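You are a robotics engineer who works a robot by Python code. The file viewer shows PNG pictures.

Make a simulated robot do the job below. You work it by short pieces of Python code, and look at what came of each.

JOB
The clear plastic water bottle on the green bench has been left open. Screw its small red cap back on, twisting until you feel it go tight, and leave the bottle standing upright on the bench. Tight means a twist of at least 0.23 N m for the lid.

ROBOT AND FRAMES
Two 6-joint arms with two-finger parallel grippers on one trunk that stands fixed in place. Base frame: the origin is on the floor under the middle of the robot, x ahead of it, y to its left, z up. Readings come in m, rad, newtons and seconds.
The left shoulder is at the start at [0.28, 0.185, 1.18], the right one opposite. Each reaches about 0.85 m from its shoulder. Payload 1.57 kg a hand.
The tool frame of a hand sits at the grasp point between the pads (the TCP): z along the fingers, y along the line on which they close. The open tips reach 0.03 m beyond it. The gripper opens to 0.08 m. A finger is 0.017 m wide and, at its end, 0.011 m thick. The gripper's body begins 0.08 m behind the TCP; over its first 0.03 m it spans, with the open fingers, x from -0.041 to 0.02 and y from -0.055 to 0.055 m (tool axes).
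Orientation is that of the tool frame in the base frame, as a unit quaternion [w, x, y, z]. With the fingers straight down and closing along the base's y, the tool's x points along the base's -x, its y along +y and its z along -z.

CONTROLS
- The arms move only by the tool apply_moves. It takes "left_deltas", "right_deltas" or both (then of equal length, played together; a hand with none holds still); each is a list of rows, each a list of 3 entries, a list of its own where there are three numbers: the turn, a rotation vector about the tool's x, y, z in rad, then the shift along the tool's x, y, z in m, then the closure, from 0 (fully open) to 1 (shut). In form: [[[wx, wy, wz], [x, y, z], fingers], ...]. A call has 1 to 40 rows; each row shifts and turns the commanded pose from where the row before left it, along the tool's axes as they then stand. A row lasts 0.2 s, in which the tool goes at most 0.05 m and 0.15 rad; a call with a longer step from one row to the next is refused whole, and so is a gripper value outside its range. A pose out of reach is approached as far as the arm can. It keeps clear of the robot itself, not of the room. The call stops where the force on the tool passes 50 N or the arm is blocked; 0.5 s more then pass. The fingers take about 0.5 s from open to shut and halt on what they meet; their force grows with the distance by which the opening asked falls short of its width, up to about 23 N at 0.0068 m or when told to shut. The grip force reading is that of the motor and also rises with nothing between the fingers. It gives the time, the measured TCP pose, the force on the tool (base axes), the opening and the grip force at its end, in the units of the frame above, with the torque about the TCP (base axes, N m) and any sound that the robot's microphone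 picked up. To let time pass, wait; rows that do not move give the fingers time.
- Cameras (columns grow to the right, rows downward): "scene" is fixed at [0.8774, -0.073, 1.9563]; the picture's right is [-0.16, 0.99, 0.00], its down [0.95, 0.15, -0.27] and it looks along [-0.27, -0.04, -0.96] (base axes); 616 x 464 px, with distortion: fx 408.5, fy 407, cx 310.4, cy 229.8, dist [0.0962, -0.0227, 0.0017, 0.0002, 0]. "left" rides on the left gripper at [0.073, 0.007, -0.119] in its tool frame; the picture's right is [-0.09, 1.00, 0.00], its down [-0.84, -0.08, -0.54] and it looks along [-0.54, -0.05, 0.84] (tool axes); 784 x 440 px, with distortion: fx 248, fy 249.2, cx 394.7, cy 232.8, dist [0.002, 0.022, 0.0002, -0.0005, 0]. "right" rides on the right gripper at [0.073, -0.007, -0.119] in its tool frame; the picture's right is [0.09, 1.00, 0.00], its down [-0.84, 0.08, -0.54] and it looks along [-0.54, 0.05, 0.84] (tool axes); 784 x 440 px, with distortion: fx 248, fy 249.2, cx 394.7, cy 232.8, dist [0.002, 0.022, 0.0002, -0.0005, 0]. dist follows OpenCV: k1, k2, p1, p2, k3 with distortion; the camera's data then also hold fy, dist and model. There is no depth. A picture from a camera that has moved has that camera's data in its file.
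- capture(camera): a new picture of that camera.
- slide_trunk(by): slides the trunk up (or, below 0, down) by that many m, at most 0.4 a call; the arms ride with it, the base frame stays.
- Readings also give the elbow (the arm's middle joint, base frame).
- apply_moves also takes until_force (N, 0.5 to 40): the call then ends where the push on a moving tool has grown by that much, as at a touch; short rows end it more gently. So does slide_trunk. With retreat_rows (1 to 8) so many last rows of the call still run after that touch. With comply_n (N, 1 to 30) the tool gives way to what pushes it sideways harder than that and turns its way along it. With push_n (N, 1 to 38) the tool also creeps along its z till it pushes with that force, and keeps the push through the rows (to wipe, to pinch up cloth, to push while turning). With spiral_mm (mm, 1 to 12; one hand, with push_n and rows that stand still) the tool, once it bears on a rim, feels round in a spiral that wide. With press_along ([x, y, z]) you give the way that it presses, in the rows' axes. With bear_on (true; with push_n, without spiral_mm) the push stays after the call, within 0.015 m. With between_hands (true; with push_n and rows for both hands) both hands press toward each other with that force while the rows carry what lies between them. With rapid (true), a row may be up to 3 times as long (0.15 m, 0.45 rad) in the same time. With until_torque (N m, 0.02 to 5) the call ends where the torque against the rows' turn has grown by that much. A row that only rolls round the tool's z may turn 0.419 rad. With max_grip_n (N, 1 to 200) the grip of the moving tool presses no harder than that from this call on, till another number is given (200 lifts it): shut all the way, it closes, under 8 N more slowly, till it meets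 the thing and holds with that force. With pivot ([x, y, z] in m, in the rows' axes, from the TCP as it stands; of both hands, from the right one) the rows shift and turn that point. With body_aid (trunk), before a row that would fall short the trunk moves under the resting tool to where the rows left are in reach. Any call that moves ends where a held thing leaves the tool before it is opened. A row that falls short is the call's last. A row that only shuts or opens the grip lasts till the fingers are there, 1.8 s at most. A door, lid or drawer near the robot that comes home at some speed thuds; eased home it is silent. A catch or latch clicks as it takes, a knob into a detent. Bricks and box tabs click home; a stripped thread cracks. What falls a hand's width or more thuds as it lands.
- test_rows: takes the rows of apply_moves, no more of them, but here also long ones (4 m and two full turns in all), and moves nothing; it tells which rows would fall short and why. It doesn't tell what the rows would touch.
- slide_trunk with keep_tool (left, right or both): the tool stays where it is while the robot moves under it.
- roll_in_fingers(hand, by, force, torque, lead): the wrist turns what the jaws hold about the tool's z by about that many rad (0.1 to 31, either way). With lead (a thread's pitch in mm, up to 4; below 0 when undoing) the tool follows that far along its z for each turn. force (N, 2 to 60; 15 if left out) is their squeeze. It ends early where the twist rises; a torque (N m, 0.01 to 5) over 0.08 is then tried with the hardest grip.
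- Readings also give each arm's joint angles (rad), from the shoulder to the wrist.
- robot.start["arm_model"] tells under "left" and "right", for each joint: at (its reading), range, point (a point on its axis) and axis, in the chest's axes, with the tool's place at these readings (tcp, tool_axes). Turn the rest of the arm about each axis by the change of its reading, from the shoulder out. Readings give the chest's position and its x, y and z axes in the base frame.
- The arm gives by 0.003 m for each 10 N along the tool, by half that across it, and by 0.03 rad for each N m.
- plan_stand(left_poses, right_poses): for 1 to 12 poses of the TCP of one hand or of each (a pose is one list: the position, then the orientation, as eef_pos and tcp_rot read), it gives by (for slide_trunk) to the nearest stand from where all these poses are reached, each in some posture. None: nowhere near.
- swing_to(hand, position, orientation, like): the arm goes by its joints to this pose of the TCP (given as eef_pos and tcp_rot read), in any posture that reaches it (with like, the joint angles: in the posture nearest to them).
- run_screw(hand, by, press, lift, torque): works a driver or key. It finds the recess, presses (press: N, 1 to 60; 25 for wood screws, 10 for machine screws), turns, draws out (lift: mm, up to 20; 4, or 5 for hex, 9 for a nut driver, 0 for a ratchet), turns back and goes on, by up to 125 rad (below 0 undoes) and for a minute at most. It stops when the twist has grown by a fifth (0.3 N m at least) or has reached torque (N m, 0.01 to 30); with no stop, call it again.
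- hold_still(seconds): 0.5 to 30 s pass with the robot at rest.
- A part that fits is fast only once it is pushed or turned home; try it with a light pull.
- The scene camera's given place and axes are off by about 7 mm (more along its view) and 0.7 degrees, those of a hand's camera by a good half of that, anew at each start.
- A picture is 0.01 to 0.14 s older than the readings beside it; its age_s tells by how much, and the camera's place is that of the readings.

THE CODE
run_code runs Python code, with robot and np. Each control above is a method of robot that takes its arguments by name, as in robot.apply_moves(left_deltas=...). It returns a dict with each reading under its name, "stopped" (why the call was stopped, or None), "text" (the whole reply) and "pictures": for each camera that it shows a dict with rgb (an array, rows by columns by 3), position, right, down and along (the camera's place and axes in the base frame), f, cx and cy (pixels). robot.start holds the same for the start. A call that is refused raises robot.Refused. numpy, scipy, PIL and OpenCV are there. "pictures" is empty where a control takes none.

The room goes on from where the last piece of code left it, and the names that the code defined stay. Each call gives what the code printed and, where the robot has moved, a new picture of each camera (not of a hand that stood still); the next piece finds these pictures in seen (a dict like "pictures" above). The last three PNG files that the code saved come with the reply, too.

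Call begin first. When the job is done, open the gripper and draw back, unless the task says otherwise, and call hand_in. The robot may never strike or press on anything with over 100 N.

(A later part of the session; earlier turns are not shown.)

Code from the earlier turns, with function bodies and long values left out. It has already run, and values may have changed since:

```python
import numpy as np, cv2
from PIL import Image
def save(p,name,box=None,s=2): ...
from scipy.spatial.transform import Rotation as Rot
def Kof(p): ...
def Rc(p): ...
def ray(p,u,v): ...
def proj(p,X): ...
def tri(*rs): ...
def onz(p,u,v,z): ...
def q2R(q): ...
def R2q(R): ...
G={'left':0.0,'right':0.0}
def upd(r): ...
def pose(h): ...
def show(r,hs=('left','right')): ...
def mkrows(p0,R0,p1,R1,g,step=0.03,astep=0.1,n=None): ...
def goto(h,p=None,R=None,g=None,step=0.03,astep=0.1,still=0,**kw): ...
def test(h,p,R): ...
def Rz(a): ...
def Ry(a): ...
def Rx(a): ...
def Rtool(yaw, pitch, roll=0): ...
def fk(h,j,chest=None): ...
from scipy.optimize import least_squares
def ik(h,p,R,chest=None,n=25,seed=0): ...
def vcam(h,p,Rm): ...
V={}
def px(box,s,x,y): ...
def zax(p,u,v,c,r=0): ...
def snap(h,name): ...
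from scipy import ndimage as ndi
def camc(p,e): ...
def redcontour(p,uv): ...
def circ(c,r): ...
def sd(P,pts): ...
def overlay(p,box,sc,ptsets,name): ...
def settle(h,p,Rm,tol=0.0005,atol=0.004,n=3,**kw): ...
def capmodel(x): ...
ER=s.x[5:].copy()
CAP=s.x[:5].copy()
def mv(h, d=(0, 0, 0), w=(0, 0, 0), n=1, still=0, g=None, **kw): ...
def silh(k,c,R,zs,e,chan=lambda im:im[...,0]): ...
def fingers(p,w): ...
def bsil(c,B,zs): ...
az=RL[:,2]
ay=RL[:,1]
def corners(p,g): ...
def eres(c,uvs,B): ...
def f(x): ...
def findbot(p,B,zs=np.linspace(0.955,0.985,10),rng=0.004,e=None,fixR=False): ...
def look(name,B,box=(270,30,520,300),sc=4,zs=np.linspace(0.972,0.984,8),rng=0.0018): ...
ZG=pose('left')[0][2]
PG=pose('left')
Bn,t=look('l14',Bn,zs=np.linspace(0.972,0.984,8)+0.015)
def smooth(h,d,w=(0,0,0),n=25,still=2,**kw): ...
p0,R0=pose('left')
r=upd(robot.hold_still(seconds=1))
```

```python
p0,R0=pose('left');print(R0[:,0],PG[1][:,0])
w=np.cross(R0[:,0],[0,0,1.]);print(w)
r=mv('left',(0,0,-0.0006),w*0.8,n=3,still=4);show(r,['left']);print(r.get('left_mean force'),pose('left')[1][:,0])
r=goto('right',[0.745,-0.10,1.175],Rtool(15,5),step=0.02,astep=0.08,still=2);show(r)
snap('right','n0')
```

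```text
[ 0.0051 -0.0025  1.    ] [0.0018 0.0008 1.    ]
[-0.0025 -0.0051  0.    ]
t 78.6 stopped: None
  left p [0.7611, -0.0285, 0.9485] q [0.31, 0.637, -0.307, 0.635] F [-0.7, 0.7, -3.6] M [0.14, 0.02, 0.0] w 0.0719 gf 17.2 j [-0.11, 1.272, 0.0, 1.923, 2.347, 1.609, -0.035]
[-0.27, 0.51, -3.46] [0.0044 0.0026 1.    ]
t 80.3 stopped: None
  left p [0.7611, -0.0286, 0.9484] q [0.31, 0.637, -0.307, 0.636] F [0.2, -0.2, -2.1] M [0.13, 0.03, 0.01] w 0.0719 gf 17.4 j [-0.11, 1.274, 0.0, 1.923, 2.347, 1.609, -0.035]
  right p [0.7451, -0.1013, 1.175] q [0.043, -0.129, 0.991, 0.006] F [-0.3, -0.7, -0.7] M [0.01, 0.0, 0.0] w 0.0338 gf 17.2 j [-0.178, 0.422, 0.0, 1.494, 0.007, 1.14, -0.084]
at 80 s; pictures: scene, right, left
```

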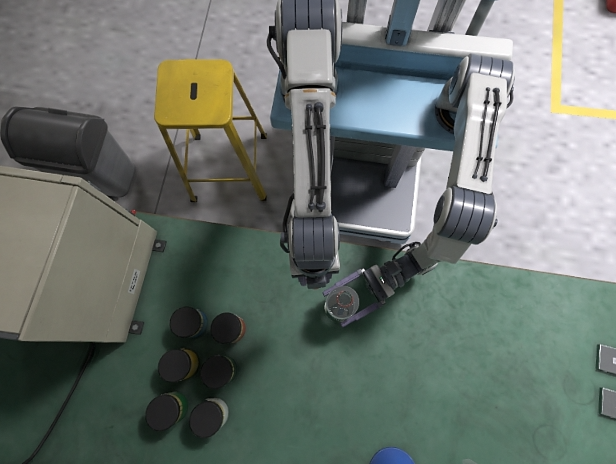

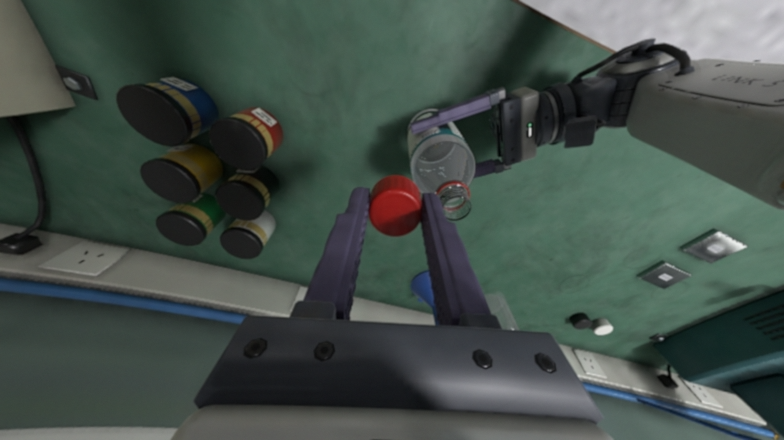

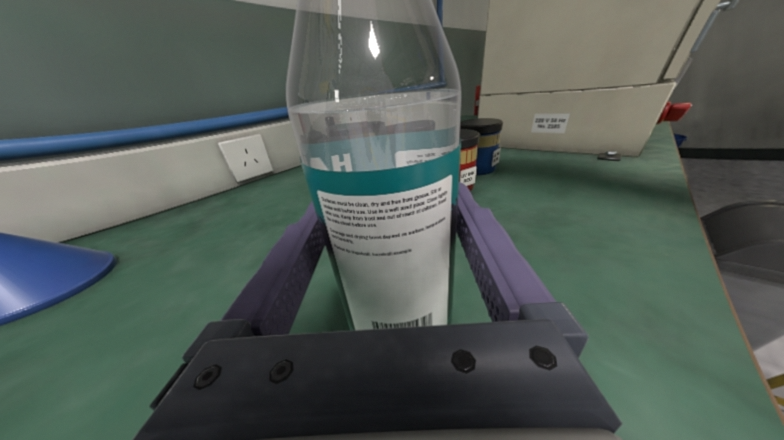

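```python
r=mv('left',(0,0,-0.0010),(0.002,0,0),n=3,still=5);show(r,['left']);print(r.get('left_mean force'),pose('left')[1][:,0])
N0=np.array([0.762,-0.032,1.09])
for nm,roll in(('n1',0),('n2',-70),('n3',-150)):
    Rm=Rtool(0,0,roll);p=N0+[0,0,0.068]-0.03*Rm[:,0]
    r=goto('right',p,Rm,step=0.015,astep=0.14,still=3);show(r,['right']);snap('right',nm)
    if r['stopped']:break
save(np.hstack([V[k]['rgb'][110:200,350:445] for k in('n1','n2','n3')]),'a.png',None,6)
```

```text
t 82.0 stopped: None
  left p [0.7609, -0.0289, 0.9484] q [0.309, 0.637, -0.308, 0.636] F [-1.5, 0.4, 1.1] M [0.07, 0.03, 0.0] w 0.0719 gf 17.3 j [-0.11, 1.274, 0.0, 1.923, 2.347, 1.609, -0.038]
[-0.12, 0.18, 0.35] [0.0019 0.0007 1.    ]
t 83.9 stopped: None
  right p [0.7925, -0.0298, 1.1586] q [0.0, -0.003, 1.0, -0.003] F [0.1, -0.5, -0.7] M [0.02, -0.01, 0.02] w 0.0338 gf 16.9 j [-0.295, 0.716, 0.0, 1.049, -0.005, 1.377, 0.293]
t 86.4 stopped: None
  right p [0.7722, -0.0036, 1.1576] q [0.0, -0.571, 0.821, 0.001] F [0.4, 0.4, -0.4] M [0.01, -0.02, 0.02] w 0.0338 gf 17.6 j [-0.353, 0.672, 0.0, 1.129, 0.002, 1.339, -0.864]
t 89.3 stopped: None
  right p [0.736, -0.0171, 1.1581] q [0.0, 0.966, -0.259, 0.0] F [-0.8, 0.6, 1.0] M [0.02, -0.01, 0.0] w 0.0338 gf 17.3 j [-0.351, 0.538, 0.0, 1.365, 0.002, 1.239, -2.269]
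at 89 s; pictures: scene, right, left, a.png
```

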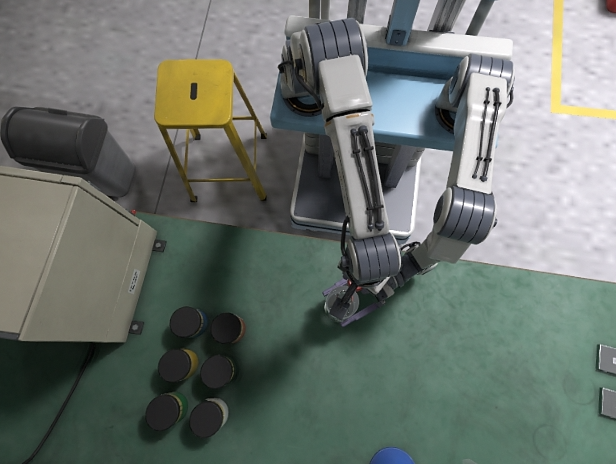

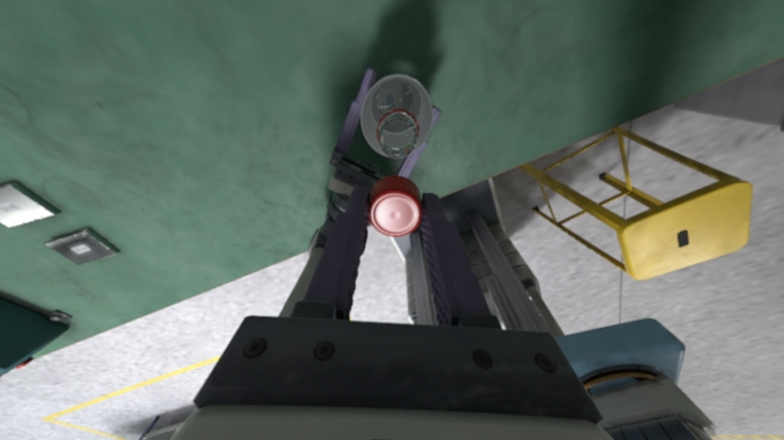

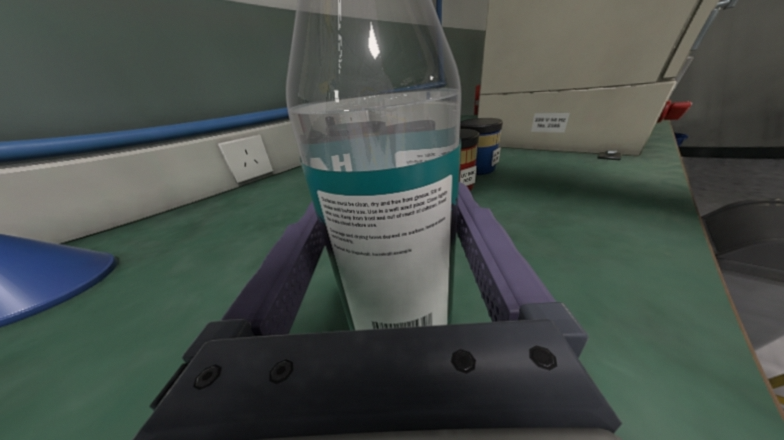

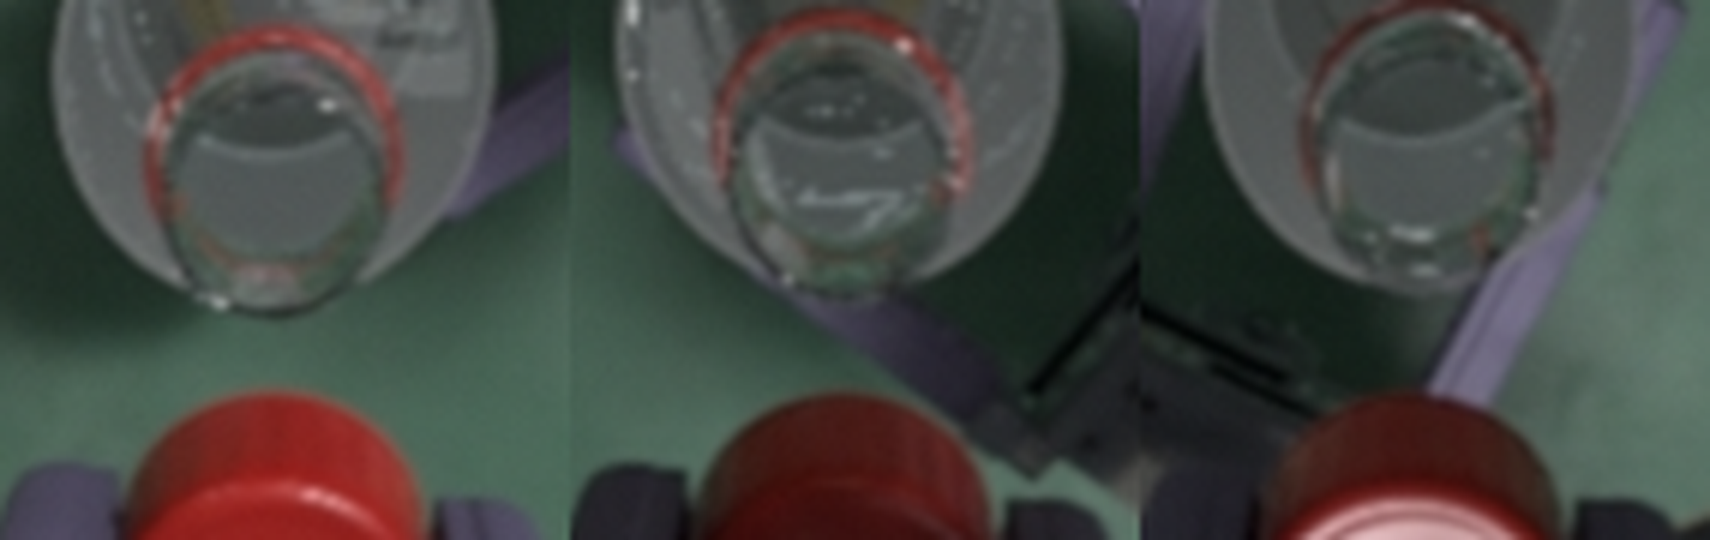

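```python
def ringpts(p,c0,R=0.0175):
    c=camc(p,ER);im=p['rgb'].astype(float);d=im[...,0]-im[...,1];out=[]
    tc=c['position'][:2]-c0[:2];a0=np.arctan2(tc[1],tc[0])
    for a in a0+np.radians(np.linspace(-95,95,25)):
        t=np.linspace(R-0.006,R+0.006,61);uv=proj(c,np.c_[c0[0]+t*np.cos(a),c0[1]+t*np.sin(a),np.full(61,c0[2])])
        v=ndi.gaussian_filter1d(ndi.map_coordinates(d,[uv[:,1],uv[:,0]],order=3),2)
        if v.max()>12:
            w=np.clip(v-v.max()*0.5,0,None);out.append((uv*w[:,None]).sum(0)/w.sum())
    return np.array(out)
c0=np.array([0.763,-0.031,1.069]);ks=('n1','n2','n3')
for it in range(2):
    RP={k:ringpts(V[k],c0) for k in ks}
    s=least_squares(lambda x:np.concatenate([sd(proj(camc(V[k],ER),circ(x[:3],x[3])),RP[k]) for k in ks]),np.r_[c0,0.017],x_scale=.001,loss='soft_l1');c0=s.x[:3];print(s.x,np.std(s.fun))
RING=s.x.copy()
for k in ks:
    g=least_squares(lambda x:sd(proj(camc(V[k],ER),circ(np.r_[x,RING[2]],RING[3])),RP[k]),RING[:2],x_scale=.001);print(k,g.x)
bn=(350,110)
TP={'n1':[(190,280),(225,308),(275,318),(330,300),(370,262)],'n2':[(760-570,255),(795-570,287),(845-570,298),(900-570,283),(935-570,245)],'n3':[(1340-1140,255),(1380-1140,288),(1425-1140,297),(1480-1140,280),(1520-1140,240)]}
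s=least_squares(lambda x:np.concatenate([sd(proj(camc(V[k],ER),circ(x[:3],x[3])),np.array([px(bn,6,*q) for q in TP[k]])) for k in ks]+[(x[:2]-RING[:2])/0.0005]),np.r_[RING[:2],1.09,0.014],x_scale=.001);print('top',s.x,np.std(s.fun));TOP=s.x.copy()
# cap in the tool frame
p=V['g1'];cc=redcontour(p,(396,205));c=camc(p,ER)
def capin(p,y):
    m=capmodel(np.r_[0,0,CAP[4],CAP[3],CAP[4]]);m=np.c_[m[:,0]+y[0],m[:,1]+y[1],y[2]-m[:,2]];return m@p['Rt'].T+p['pt']
g=least_squares(lambda y:np.r_[sd(proj(c,capin(p,y)),cc)/3,(y[2]-0.0315)/0.001],[0,0,0.031],x_scale=.001);print('cap in tool',g.x,np.std(g.fun)*3);CAPT=g.x.copy()
Image.fromarray(np.hstack([overlay(V[k],(350,100,445,245),6,[proj(camc(V[k],ER),circ(RING[:3],RING[3])),proj(camc(V[k],ER),circ(TOP[:3],TOP[3])),proj(camc(V[k],ER),capin(V[k],CAPT))],None) for k in ks])).save('a.png')
```

```text
[ 0.7639 -0.0322  1.073   0.0161] 0.5758728736289267
[ 0.7639 -0.0322  1.0723  0.0161] 0.5894176371554737
n1 [ 0.764  -0.0326]
n2 [ 0.7634 -0.0317]
n3 [ 0.7644 -0.0322]
top [ 0.7637 -0.0323  1.0941  0.0134] 0.7654335844371254
cap in tool [0.0004 0.0002 0.0315] 0.45119447026838083
at 89 s; pictures: a.png
```

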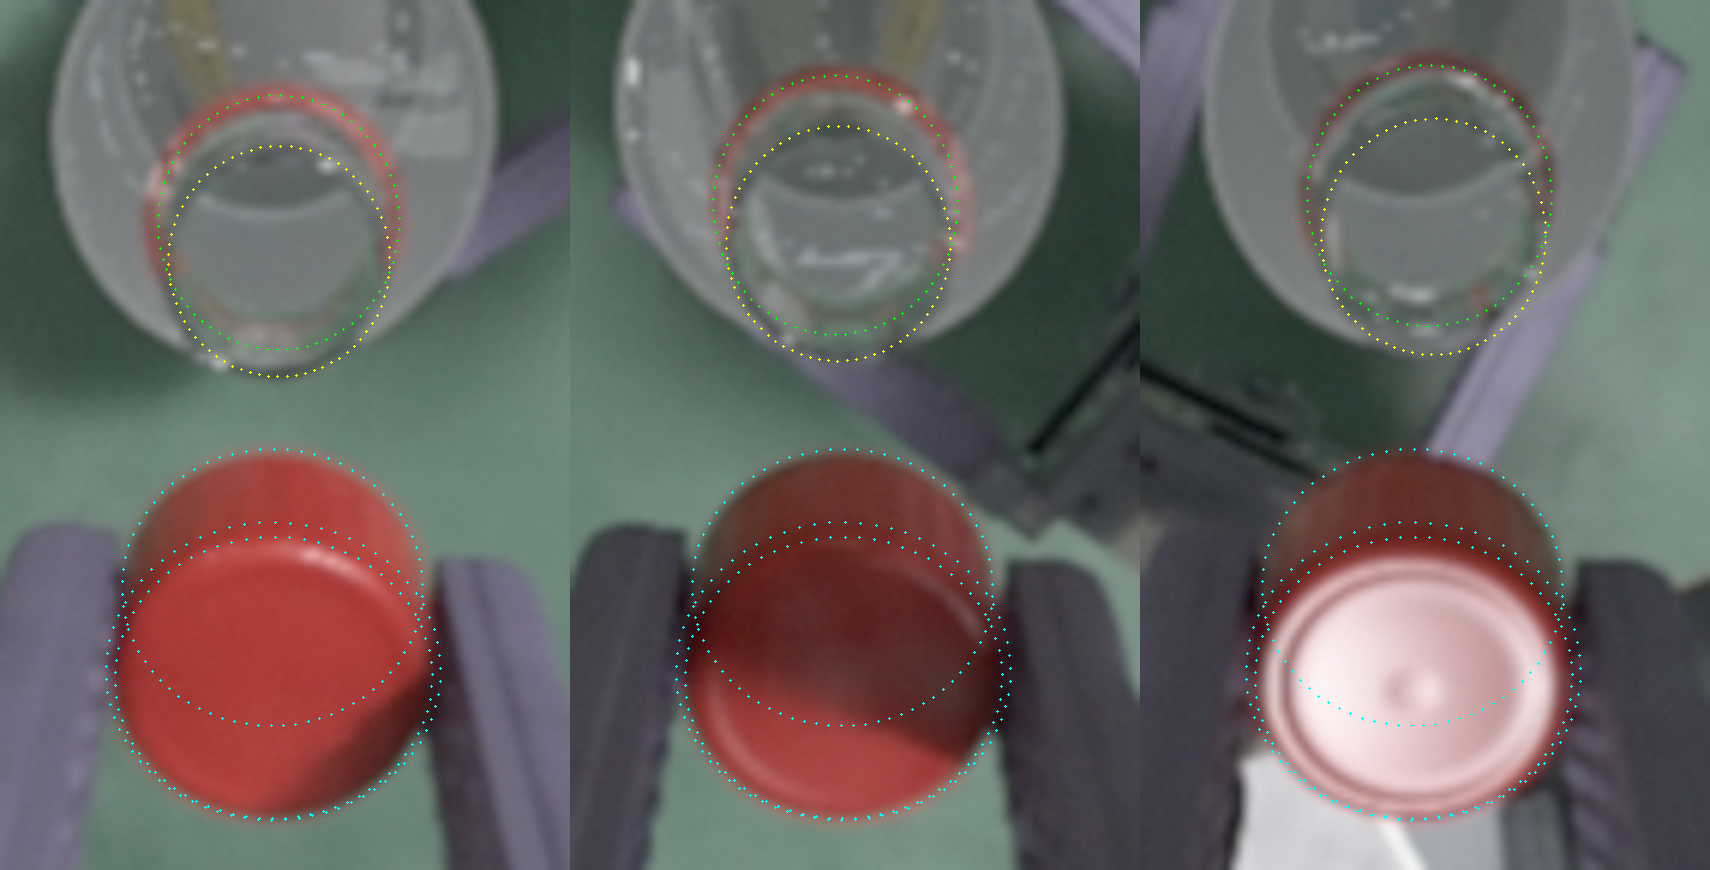

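```python
RS=Rtool(0,0,-170)
NC=np.array([0.7639,-0.0322])
def tcp_for(Rm,z): return np.r_[NC-(Rm@np.r_[CAPT[:2],0])[:2],z]
r=goto('right',tcp_for(RS,1.15),RS,step=0.008,astep=0.1,still=3);show(r,['right'])
r=mv('right',(0,0,1.131-pose('right')[0][2]),n=5,still=4);show(r,['right'])
def err(Rm=None):
    p0,R0=pose('right');c=p0+R0@CAPT;print('cap bottom off mm',(c[:2]-NC)*1000,'z',c[2],'tilt',R0[:2,2]);return c[:2]-NC,R0
e,R0=err()
w=np.cross(R0[:,2],[0,0,-1.])
if np.linalg.norm(e)>0.0005 or np.linalg.norm(w)>0.004:
    r=mv('right',np.r_[-e*0.7,0],w*0.7,n=2,still=5);show(r,['right']);e,R0=err()
p=snap('right','n4');c=camc(p,ER)
g=least_squares(lambda x:sd(proj(c,circ(np.r_[x,RING[2]],RING[3])),ringpts(p,RING[:3])[3:-3]),RING[:2],x_scale=.001);print(g.x)
_=overlay(p,(340,130,450,250),8,[proj(c,circ(RING[:3],RING[3])),proj(c,circ(TOP[:3],TOP[3])),proj(c,capin(p,CAPT))],'a.png')
```

```text
t 91.0 stopped: None
  right p [0.7635, -0.0321, 1.1515] q [-0.002, 0.996, -0.087, 0.003] F [1.4, 0.4, -0.5] M [0.02, 0.02, 0.01] w 0.0338 gf 17.3 j [-0.305, 0.609, 0.0, 1.265, 0.0, 1.262, -2.663]
t 92.9 stopped: None
  right p [0.7635, -0.0318, 1.1298] q [-0.002, 0.996, -0.087, 0.002] F [-0.2, 0.2, 0.0] M [0.01, -0.03, 0.0] w 0.0338 gf 17.4 j [-0.305, 0.627, 0.0, 1.311, 0.0, 1.201, -2.663]
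cap bottom off mm [0.0648 0.2242] z 1.0983115446128033 tilt [0.0043 0.0036]
t 94.4 stopped: None
  right p [0.7638, -0.0317, 1.1301] q [0.0, 0.996, -0.086, -0.002] F [-0.4, -0.1, -0.2] M [-0.03, 0.01, 0.0] w 0.0338 gf 17.6 j [-0.305, 0.634, 0.0, 1.297, 0.002, 1.215, -2.663]
cap bottom off mm [0.1034 0.2212] z 1.0986095150793802 tilt [-0.004   0.0003]
[ 0.7648 -0.0319]
at 94 s; pictures: scene, right, left, a.png
```

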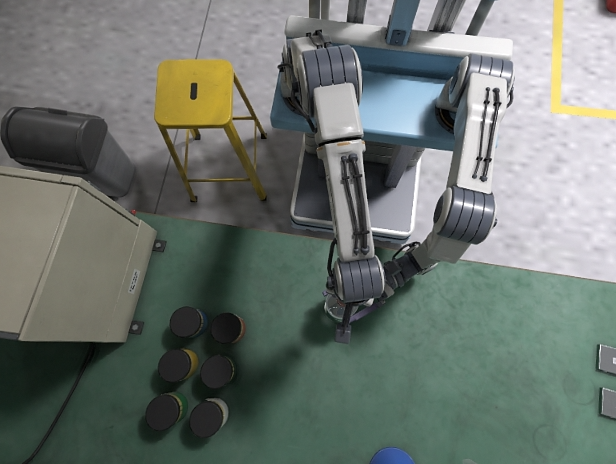

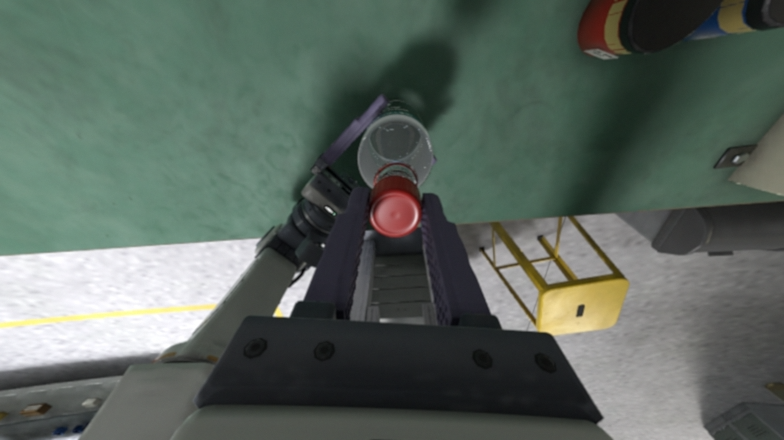

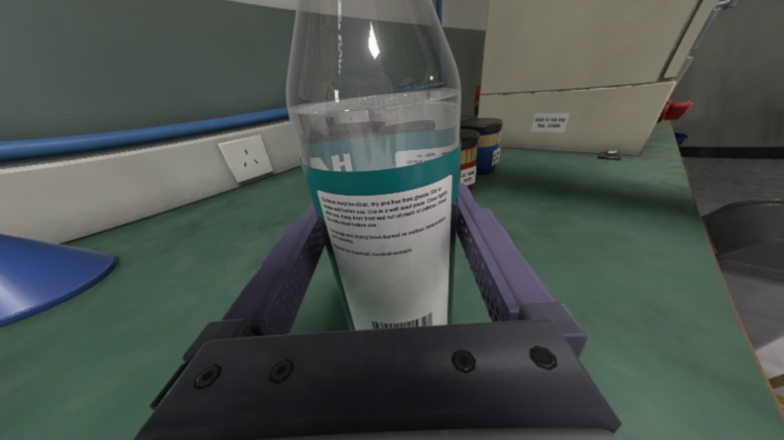

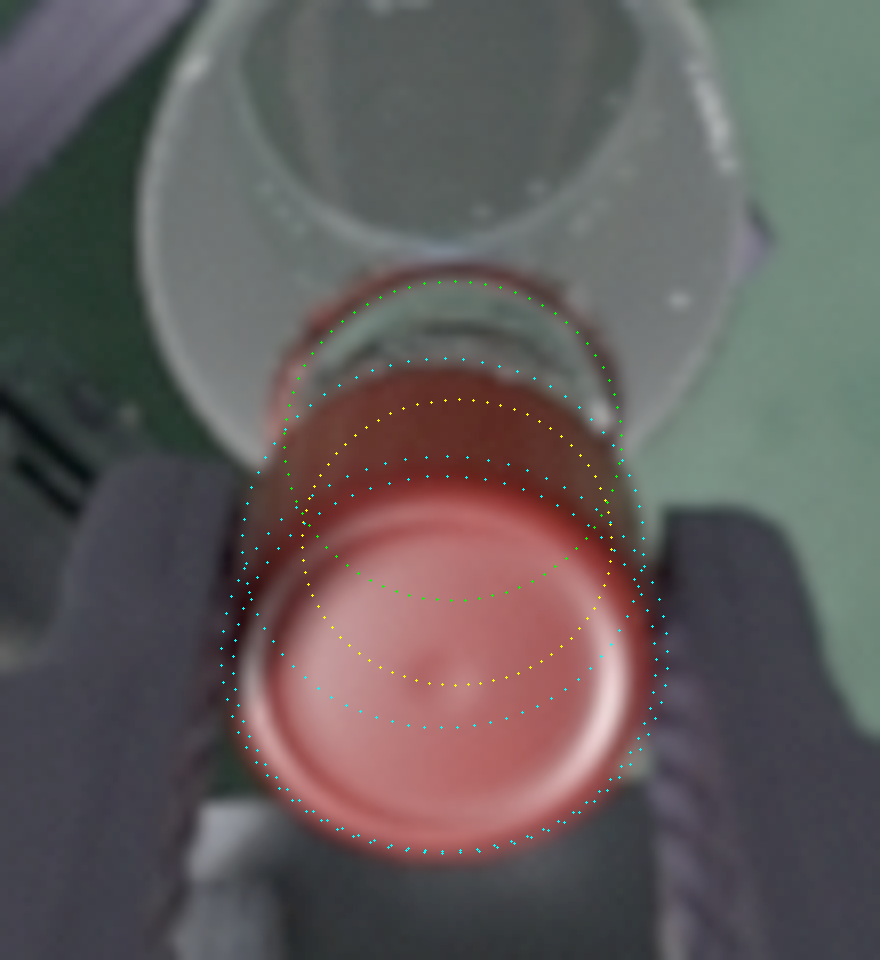

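```python
r=upd(robot.hold_still(seconds=1));show(r,['right']);err()
p=snap('right','n5');c=camc(p,ER)
print(p['pt'],pose('right')[0],Rot.from_matrix(p['Rt']@pose('right')[1].T).as_rotvec(),V['n4']['pt'])
g=least_squares(lambda x:sd(proj(c,circ(np.r_[x,RING[2]],RING[3])),ringpts(p,RING[:3])[2:-2]),RING[:2],x_scale=.001);print(g.x,'ring in tool',p['Rt'].T@(np.r_[g.x,RING[2]]-p['pt']))
_=overlay(p,(340,130,450,250),8,[proj(c,circ(RING[:3],RING[3])),proj(c,circ(TOP[:3],TOP[3])),proj(c,capin(p,CAPT)),ringpts(p,RING[:3])],'a.png')
```

```text
t 95.4 stopped: None
  right p [0.7638, -0.0317, 1.1302] q [0.0, 0.996, -0.086, -0.002] F [-0.4, -0.7, -0.2] M [0.0, -0.01, -0.01] w 0.0338 gf 18.3 j [-0.305, 0.634, 0.0, 1.297, 0.002, 1.215, -2.663]
cap bottom off mm [0.1034 0.2212] z 1.0987095150793802 tilt [-0.004   0.0003]
[ 0.7643 -0.0308  1.1282] [ 0.7638 -0.0317  1.1302] [-0.0012 -0.0012 -0.0028] [ 0.7643 -0.0308  1.1282]
[ 0.7649 -0.0323] ring in tool [0.001  0.0013 0.0559]
at 95 s; pictures: scene, a.png
```

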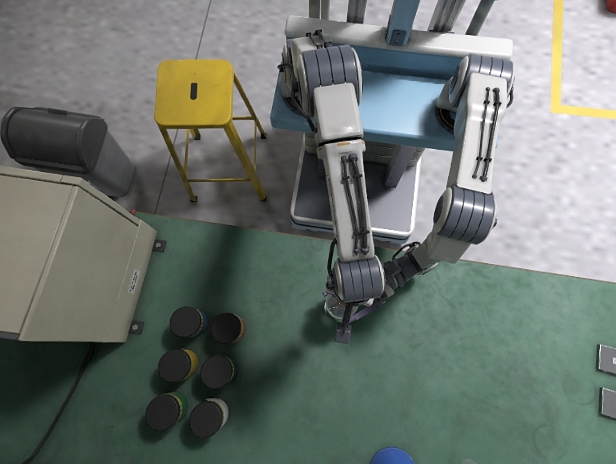

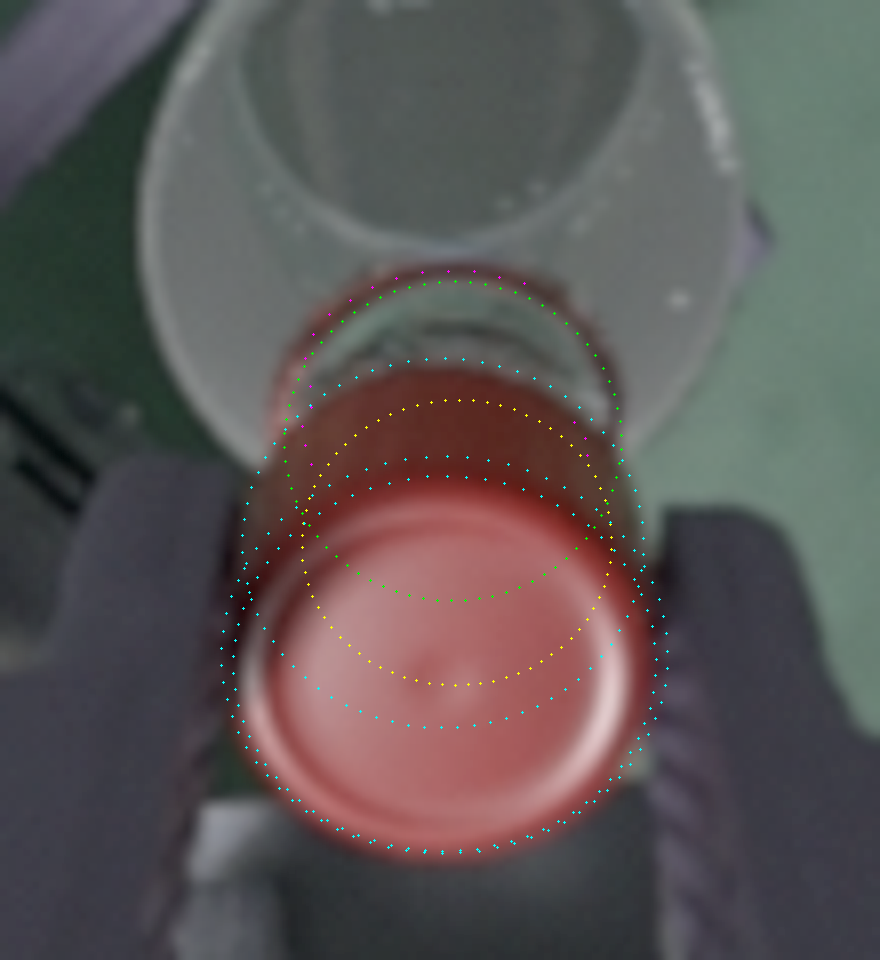

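```python
p0,R0=pose('right')
r=mv('right',R0@np.array([0.0004,0.0005,0]),n=1,still=3);show(r,['right'])
r=mv('right',(0,0,-0.028),n=28,until_force=3.5);show(r);print(r['text'].splitlines()[-1])
r=upd(robot.hold_still(seconds=0.8));show(r);print(r['right_mean force'],r['left_mean force']);err()
p=snap('right','n6');c=camc(p,ER)
_=overlay(p,(340,130,450,250),8,[proj(c,circ(RING[:3],RING[3])),proj(c,capin(p,CAPT))],'a.png')
```

```text
t 96.3 stopped: None
  right p [0.7638, -0.0317, 1.1302] q [0.0, 0.996, -0.086, -0.002] F [0.7, -0.1, 0.2] M [0.0, 0.0, -0.03] w 0.0338 gf 17.9 j [-0.305, 0.634, 0.0, 1.297, 0.002, 1.215, -2.663]
t 101.1 stopped: stopped in row 22 (right hand): the force on the tool changed by as much as was asked; the commanded pose now lies on the row's line, as far along as the tool got
  left p [0.7609, -0.0291, 0.9484] q [0.309, 0.636, -0.308, 0.636] F [0.1, 0.1, -2.1] M [0.01, -0.05, 0.0] w 0.0719 gf 17.2 j [-0.11, 1.274, 0.0, 1.923, 2.349, 1.611, -0.038]
  right p [0.764, -0.0336, 1.1091] q [-0.002, 0.996, -0.086, -0.001] F [1.4, 0.5, 1.3] M [0.13, -0.06, 0.05] w 0.0335 gf 17.3 j [-0.302, 0.648, 0.0, 1.34, 0.005, 1.154, -2.669]
stopped in row 22 (right hand): the force on the tool changed by as much as was asked; the commanded pose now lies on the row's line, as far along as the tool got
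t 101.9 stopped: None
  left p [0.7618, -0.0298, 0.9488] q [0.309, 0.636, -0.309, 0.636] F [-1.1, -1.2, -3.3] M [0.17, -0.08, -0.03] w 0.0719 gf 17.1 j [-0.112, 1.274, 0.0, 1.923, 2.349, 1.609, -0.04]
  right p [0.7645, -0.0332, 1.1092] q [-0.004, 0.996, -0.086, -0.001] F [-0.1, 2.0, -0.1] M [0.07, -0.04, -0.03] w 0.0335 gf 17.9 j [-0.3, 0.644, 0.0, 1.346, 0.009, 1.15, -2.672]
[0.33, 1.37, 0.71] [-0.7, -0.6, -3.11]
cap bottom off mm [ 0.8878 -1.0332] z 1.077708956579176 tilt [-0.0013  0.0081]
at 102 s; pictures: scene, right, left, a.png
```

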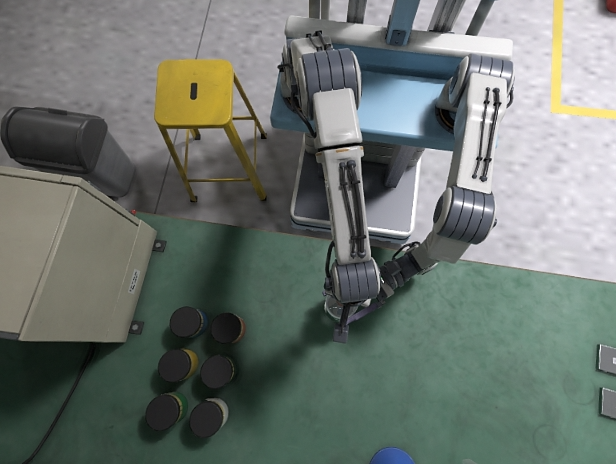

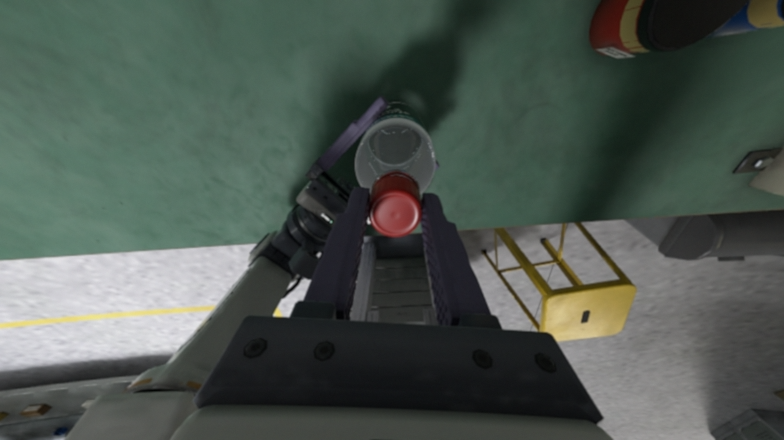

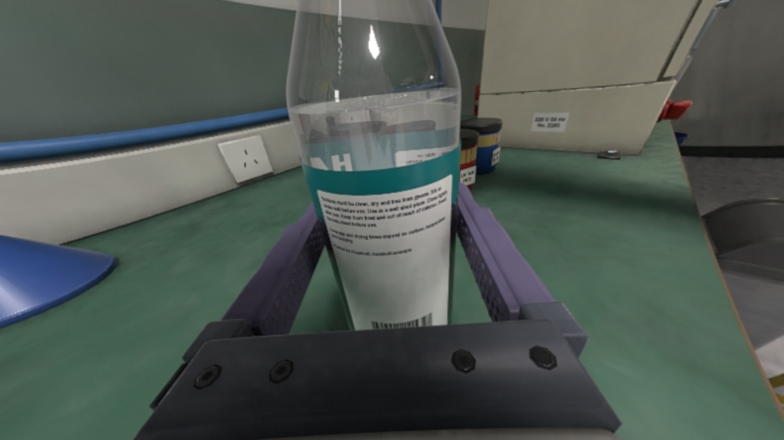

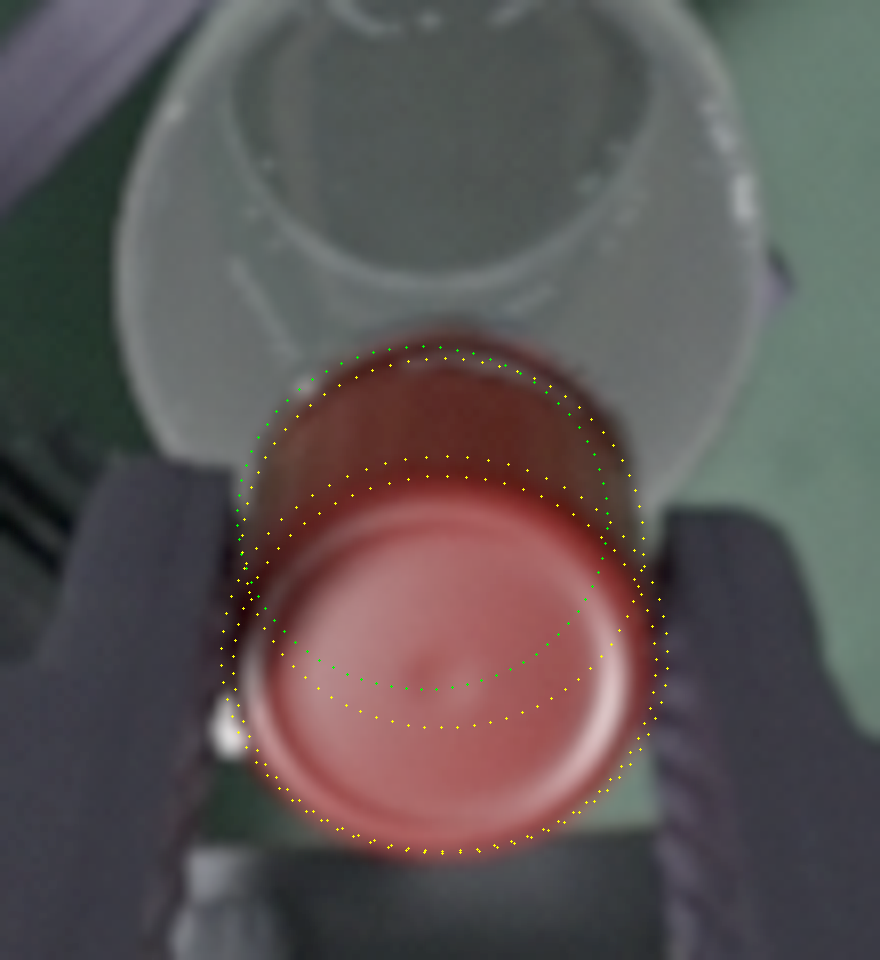

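```python
r=mv('right',(-0.0004,0.0009,0),(-0.004,0,0),n=2,still=5);show(r);print(r.get('right_mean force'),r.get('left_mean force'));err()
def turn(a,step=0.15,still=0,**kw):
    n=int(np.ceil(abs(a)/step));rows=[[[0,0,a/n],[0,0,0],G['right']]]*n+[[[0,0,0],[0,0,0],G['right']]]*still
    r=upd(robot.apply_moves(right_deltas=rows,**kw));show(r);err()
    ex=[l for l in r['text'].splitlines() if not l.startswith(('left_','right_','chest','trunk','time'))];print(ex)
    return r
r=turn(1.5,push_n=4,until_torque=0.2)
```

```text
t 103.4 stopped: None
  left p [0.7616, -0.0294, 0.9488] q [0.309, 0.636, -0.308, 0.637] F [-2.7, -0.3, -4.5] M [0.05, -0.06, 0.0] w 0.0719 gf 17.4 j [-0.11, 1.276, 0.0, 1.923, 2.347, 1.614, -0.04]
  right p [0.762, -0.0332, 1.1102] q [-0.001, 0.996, -0.087, 0.0] F [1.0, -0.5, 0.2] M [0.08, -0.03, 0.01] w 0.0335 gf 17.3 j [-0.305, 0.644, 0.0, 1.349, 0.002, 1.148, -2.665]
[1.58, 0.83, 0.14] [-2.01, -0.01, -4.56]
cap bottom off mm [-1.5662 -1.2276] z 1.0787102153822177 tilt [0.0002 0.002 ]
t 105.9 stopped: None
  left p [0.7616, -0.0295, 0.9488] q [0.31, 0.635, -0.308, 0.637] F [-1.8, -1.1, -4.1] M [0.05, -0.06, -0.01] w 0.0719 gf 17.3 j [-0.11, 1.274, 0.0, 1.923, 2.347, 1.611, -0.04]
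  right p [0.764, -0.0329, 1.1085] q [0.001, -0.673, 0.74, -0.002] F [2.3, 0.6, 2.2] M [-0.01, -0.16, 0.05] w 0.0335 gf 17.8 j [-0.307, 0.646, 0.0, 1.347, -0.003, 1.147, -1.168]
cap bottom off mm [-0.032  -1.1011] z 1.0770104555828333 tilt [ 0.0042 -0.0016]
["right joints allow a turn about the tool's z of: [4.189, -1.745]"]
at 106 s; pictures: scene, right, left
```

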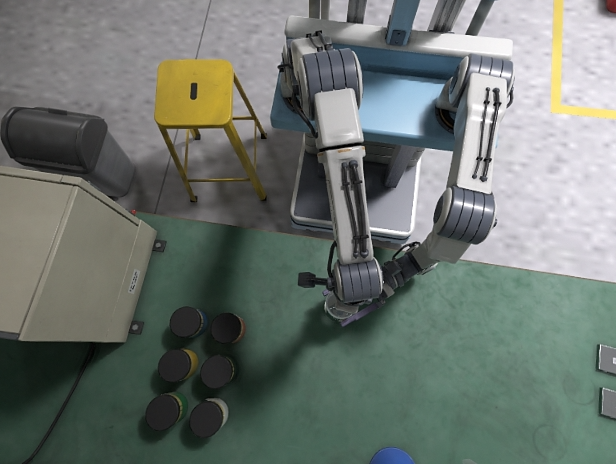

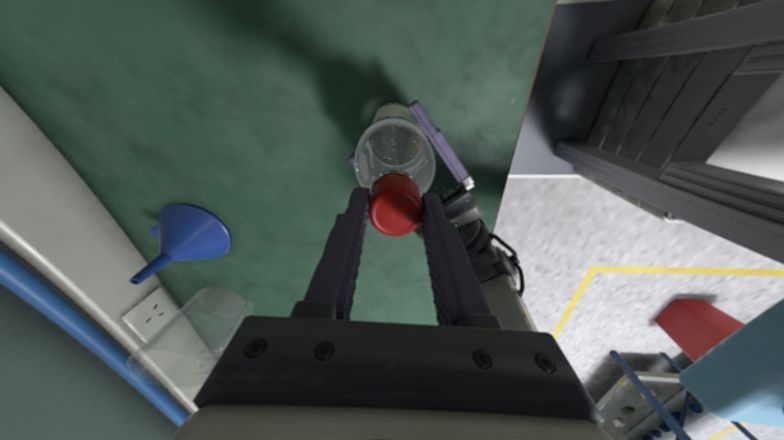

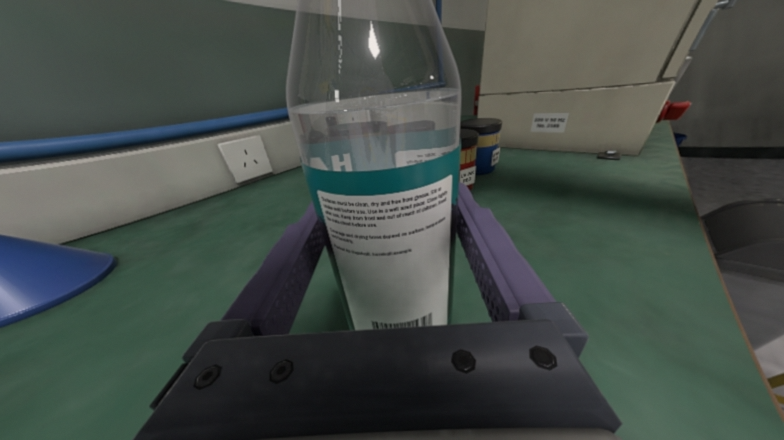

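```python
r=mv('right',(0.0006,0.0002,0),n=1,still=3,max_grip_n=200);show(r);print(r.get('right_mean force'),r.get('left_mean force'))
r=turn(1.5,step=0.12,push_n=4,until_torque=0.15)
if not r['stopped']:
    r=turn(1.3,step=0.1,push_n=4,until_torque=0.15)
```

```text
t 106.8 stopped: None
  left p [0.7616, -0.0293, 0.9488] q [0.311, 0.635, -0.308, 0.637] F [-1.7, 0.3, -4.7] M [-0.02, -0.04, -0.03] w 0.0719 gf 17.2 j [-0.11, 1.276, 0.0, 1.923, 2.347, 1.613, -0.038]
  right p [0.7644, -0.032, 1.1094] q [-0.002, -0.672, 0.741, -0.002] F [1.9, -0.9, 4.1] M [0.01, -0.17, -0.01] w 0.0335 gf 22.7 j [-0.309, 0.648, 0.0, 1.344, -0.005, 1.15, -1.162]
[2.0, -0.83, 3.15] [-2.01, 0.22, -4.69]
t 110.0 stopped: None
  left p [0.7617, -0.0293, 0.9488] q [0.31, 0.635, -0.307, 0.638] F [-1.4, 0.3, -4.9] M [0.02, -0.05, -0.01] w 0.0719 gf 17.2 j [-0.11, 1.276, 0.0, 1.923, 2.346, 1.613, -0.04]
  right p [0.7635, -0.0331, 1.1082] q [0.001, 0.013, 1.0, -0.003] F [1.6, -0.6, 2.9] M [0.06, -0.04, 0.03] w 0.0335 gf 22.7 j [-0.309, 0.649, 0.0, 1.346, -0.005, 1.148, 0.335]
cap bottom off mm [-0.7071 -0.8511] z 1.0767091592082076 tilt [ 0.0019 -0.006 ]
["right joints allow a turn about the tool's z of: [2.618, -3.316]"]
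t 113.1 stopped: None
  left p [0.7618, -0.0294, 0.9487] q [0.311, 0.636, -0.309, 0.635] F [-1.6, 1.4, -3.9] M [-0.02, 0.01, -0.05] w 0.0719 gf 17.2 j [-0.108, 1.274, 0.0, 1.922, 2.344, 1.611, -0.037]
  right p [0.7643, -0.032, 1.1052] q [0.0, 0.615, 0.789, 0.0] F [0.8, 0.0, 3.7] M [0.08, -0.01, 0.13] w 0.0335 gf 22.5 j [-0.305, 0.649, 0.0, 1.347, -0.002, 1.145, 1.63]
cap bottom off mm [0.5309 0.6183] z 1.0737106738174318 tilt [0. 0.]
["right joints allow a turn about the tool's z of: [1.222, -4.538]"]
at 113 s; pictures: scene, right, left
```

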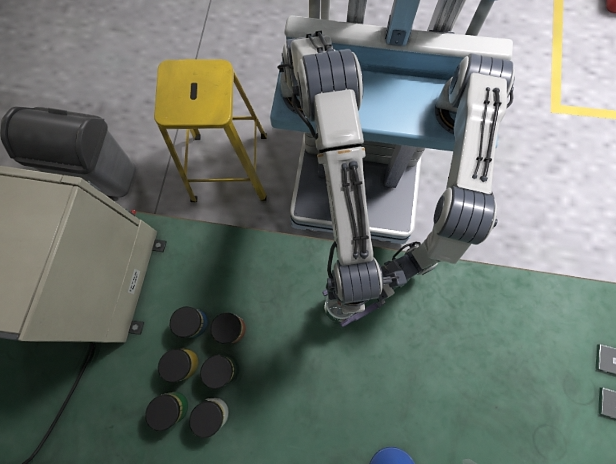

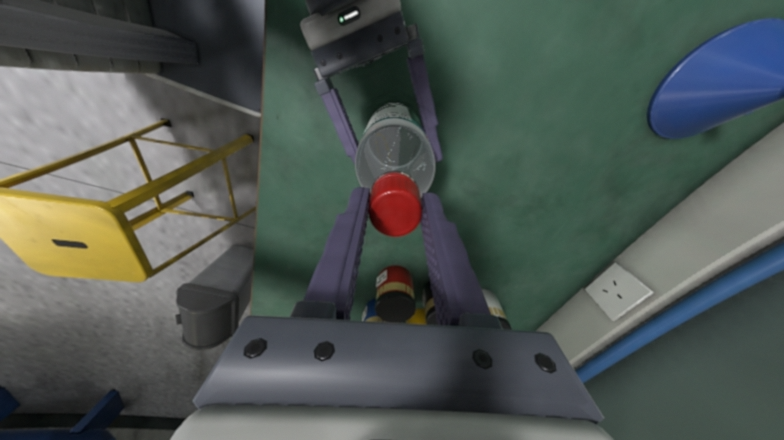

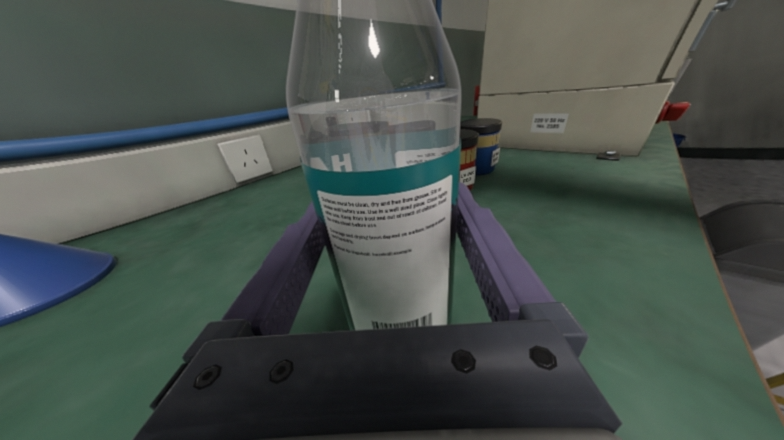

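```python
def tq(n=5):
    M=[];F=[];Ml=[]
    for i in range(n):
        r=upd(robot.hold_still(seconds=0.5));M.append(r['right_moment']);Ml.append(r['left_moment']);F.append(r['right_mean force'])
    M=np.array(M);Ml=np.array(Ml)
    print('  Mz right',M[:,2],'mean',M.mean(0),'left',Ml.mean(0),'F',np.mean(F,0),'j7',r['right_joint angles'][6],'z',r['right_eef_pos'][2],'w',r['right_grip_width']);return M[:,2].mean()
def turnq(a,step=0.05,**kw):
    n=int(np.ceil(abs(a)/step));rows=[[[0,0,a/n],[0,0,0],G['right']]]*n
    r=upd(robot.apply_moves(right_deltas=rows,**kw))
    ex=[l for l in r['text'].splitlines() if not l.startswith(('left_','right_','chest','trunk','time'))];print('turn',a,r['right_moment'],ex)
    return r
m=tq()
for i in range(5):
    r=turnq(0.1,until_torque=0.15);m=tq(4)
    if m>0.2 or r['stopped']:break
```

```text
Mz right [0.09 0.08 0.08 0.1  0.09] mean [ 0.066 -0.002  0.088] left [-0.01  -0.006 -0.076] F [ 0.868 -0.83   3.192] j7 1.632 z 1.1052 w 0.0335
turn 0.1 [0.06, -0.05, 0.19] ["right joints allow a turn about the tool's z of: [1.222, -4.712]"]
  Mz right [0.22 0.2  0.22 0.19] mean [ 0.0325 -0.06    0.2075] left [ 0.01 -0.04 -0.19] F [ 1.7425 -0.31    3.0525] j7 1.73 z 1.1067 w 0.0335
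at 118 s; pictures: scene, right, left
```

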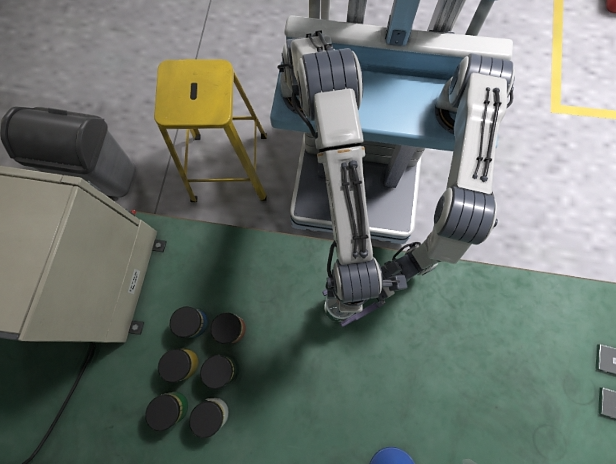

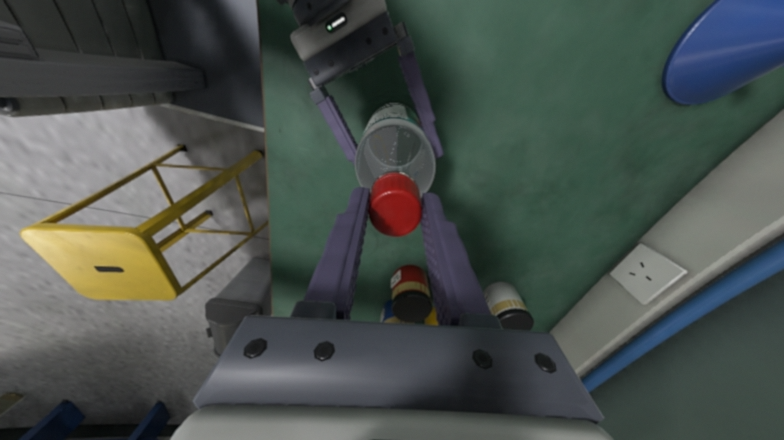

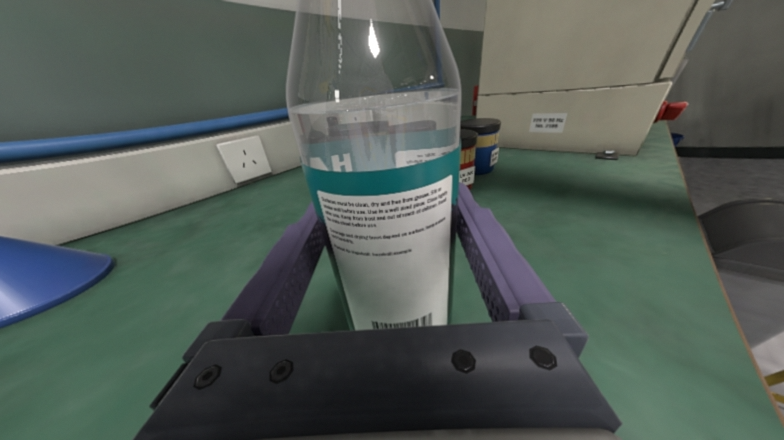

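```python
for i in range(5):
    r=turnq(0.045,step=0.025,until_torque=0.15);m=tq(5)
    if m>0.315 or r['stopped']:break
snap('left','t1');snap('right','t2')
save(np.hstack([V[k]['rgb'][60:330,270:480] for k in('l14','t1')]),'a.png',None,3)
```

```text
turn 0.045 [0.06, -0.15, 0.21] ["right joints allow a turn about the tool's z of: [1.222, -4.712]"]
  Mz right [0.26 0.2  0.14 0.13 0.14] mean [ 0.012 -0.216  0.174] left [-0.022  0.066 -0.198] F [ 1.39  -0.756  3.31 ] j7 1.784 z 1.1067 w 0.0335
turn 0.045 [-0.05, -0.05, 0.24] ["right joints allow a turn about the tool's z of: [1.047, -4.712]"]
  Mz right [0.18 0.15 0.14 0.16 0.1 ] mean [-0.048 -0.14   0.146] left [-0.048  0.046 -0.178] F [ 1.184 -2.138  5.202] j7 1.833 z 1.1053 w 0.0335
turn 0.045 [0.04, -0.08, -0.18] ["right joints allow a turn about the tool's z of: [1.047, -4.712]", 'stopped in row 2 (right hand): the torque grew by the amount asked; the commanded pose is now the measured one']
  Mz right [-0.2  -0.21 -0.18 -0.17 -0.17] mean [-0.034 -0.118 -0.186] left [ 0.05  -0.014  0.166] F [ 0.326 -0.278  0.95 ] j7 1.847 z 1.1071 w 0.0335
at 129 s; pictures: scene, right, left, a.png
```

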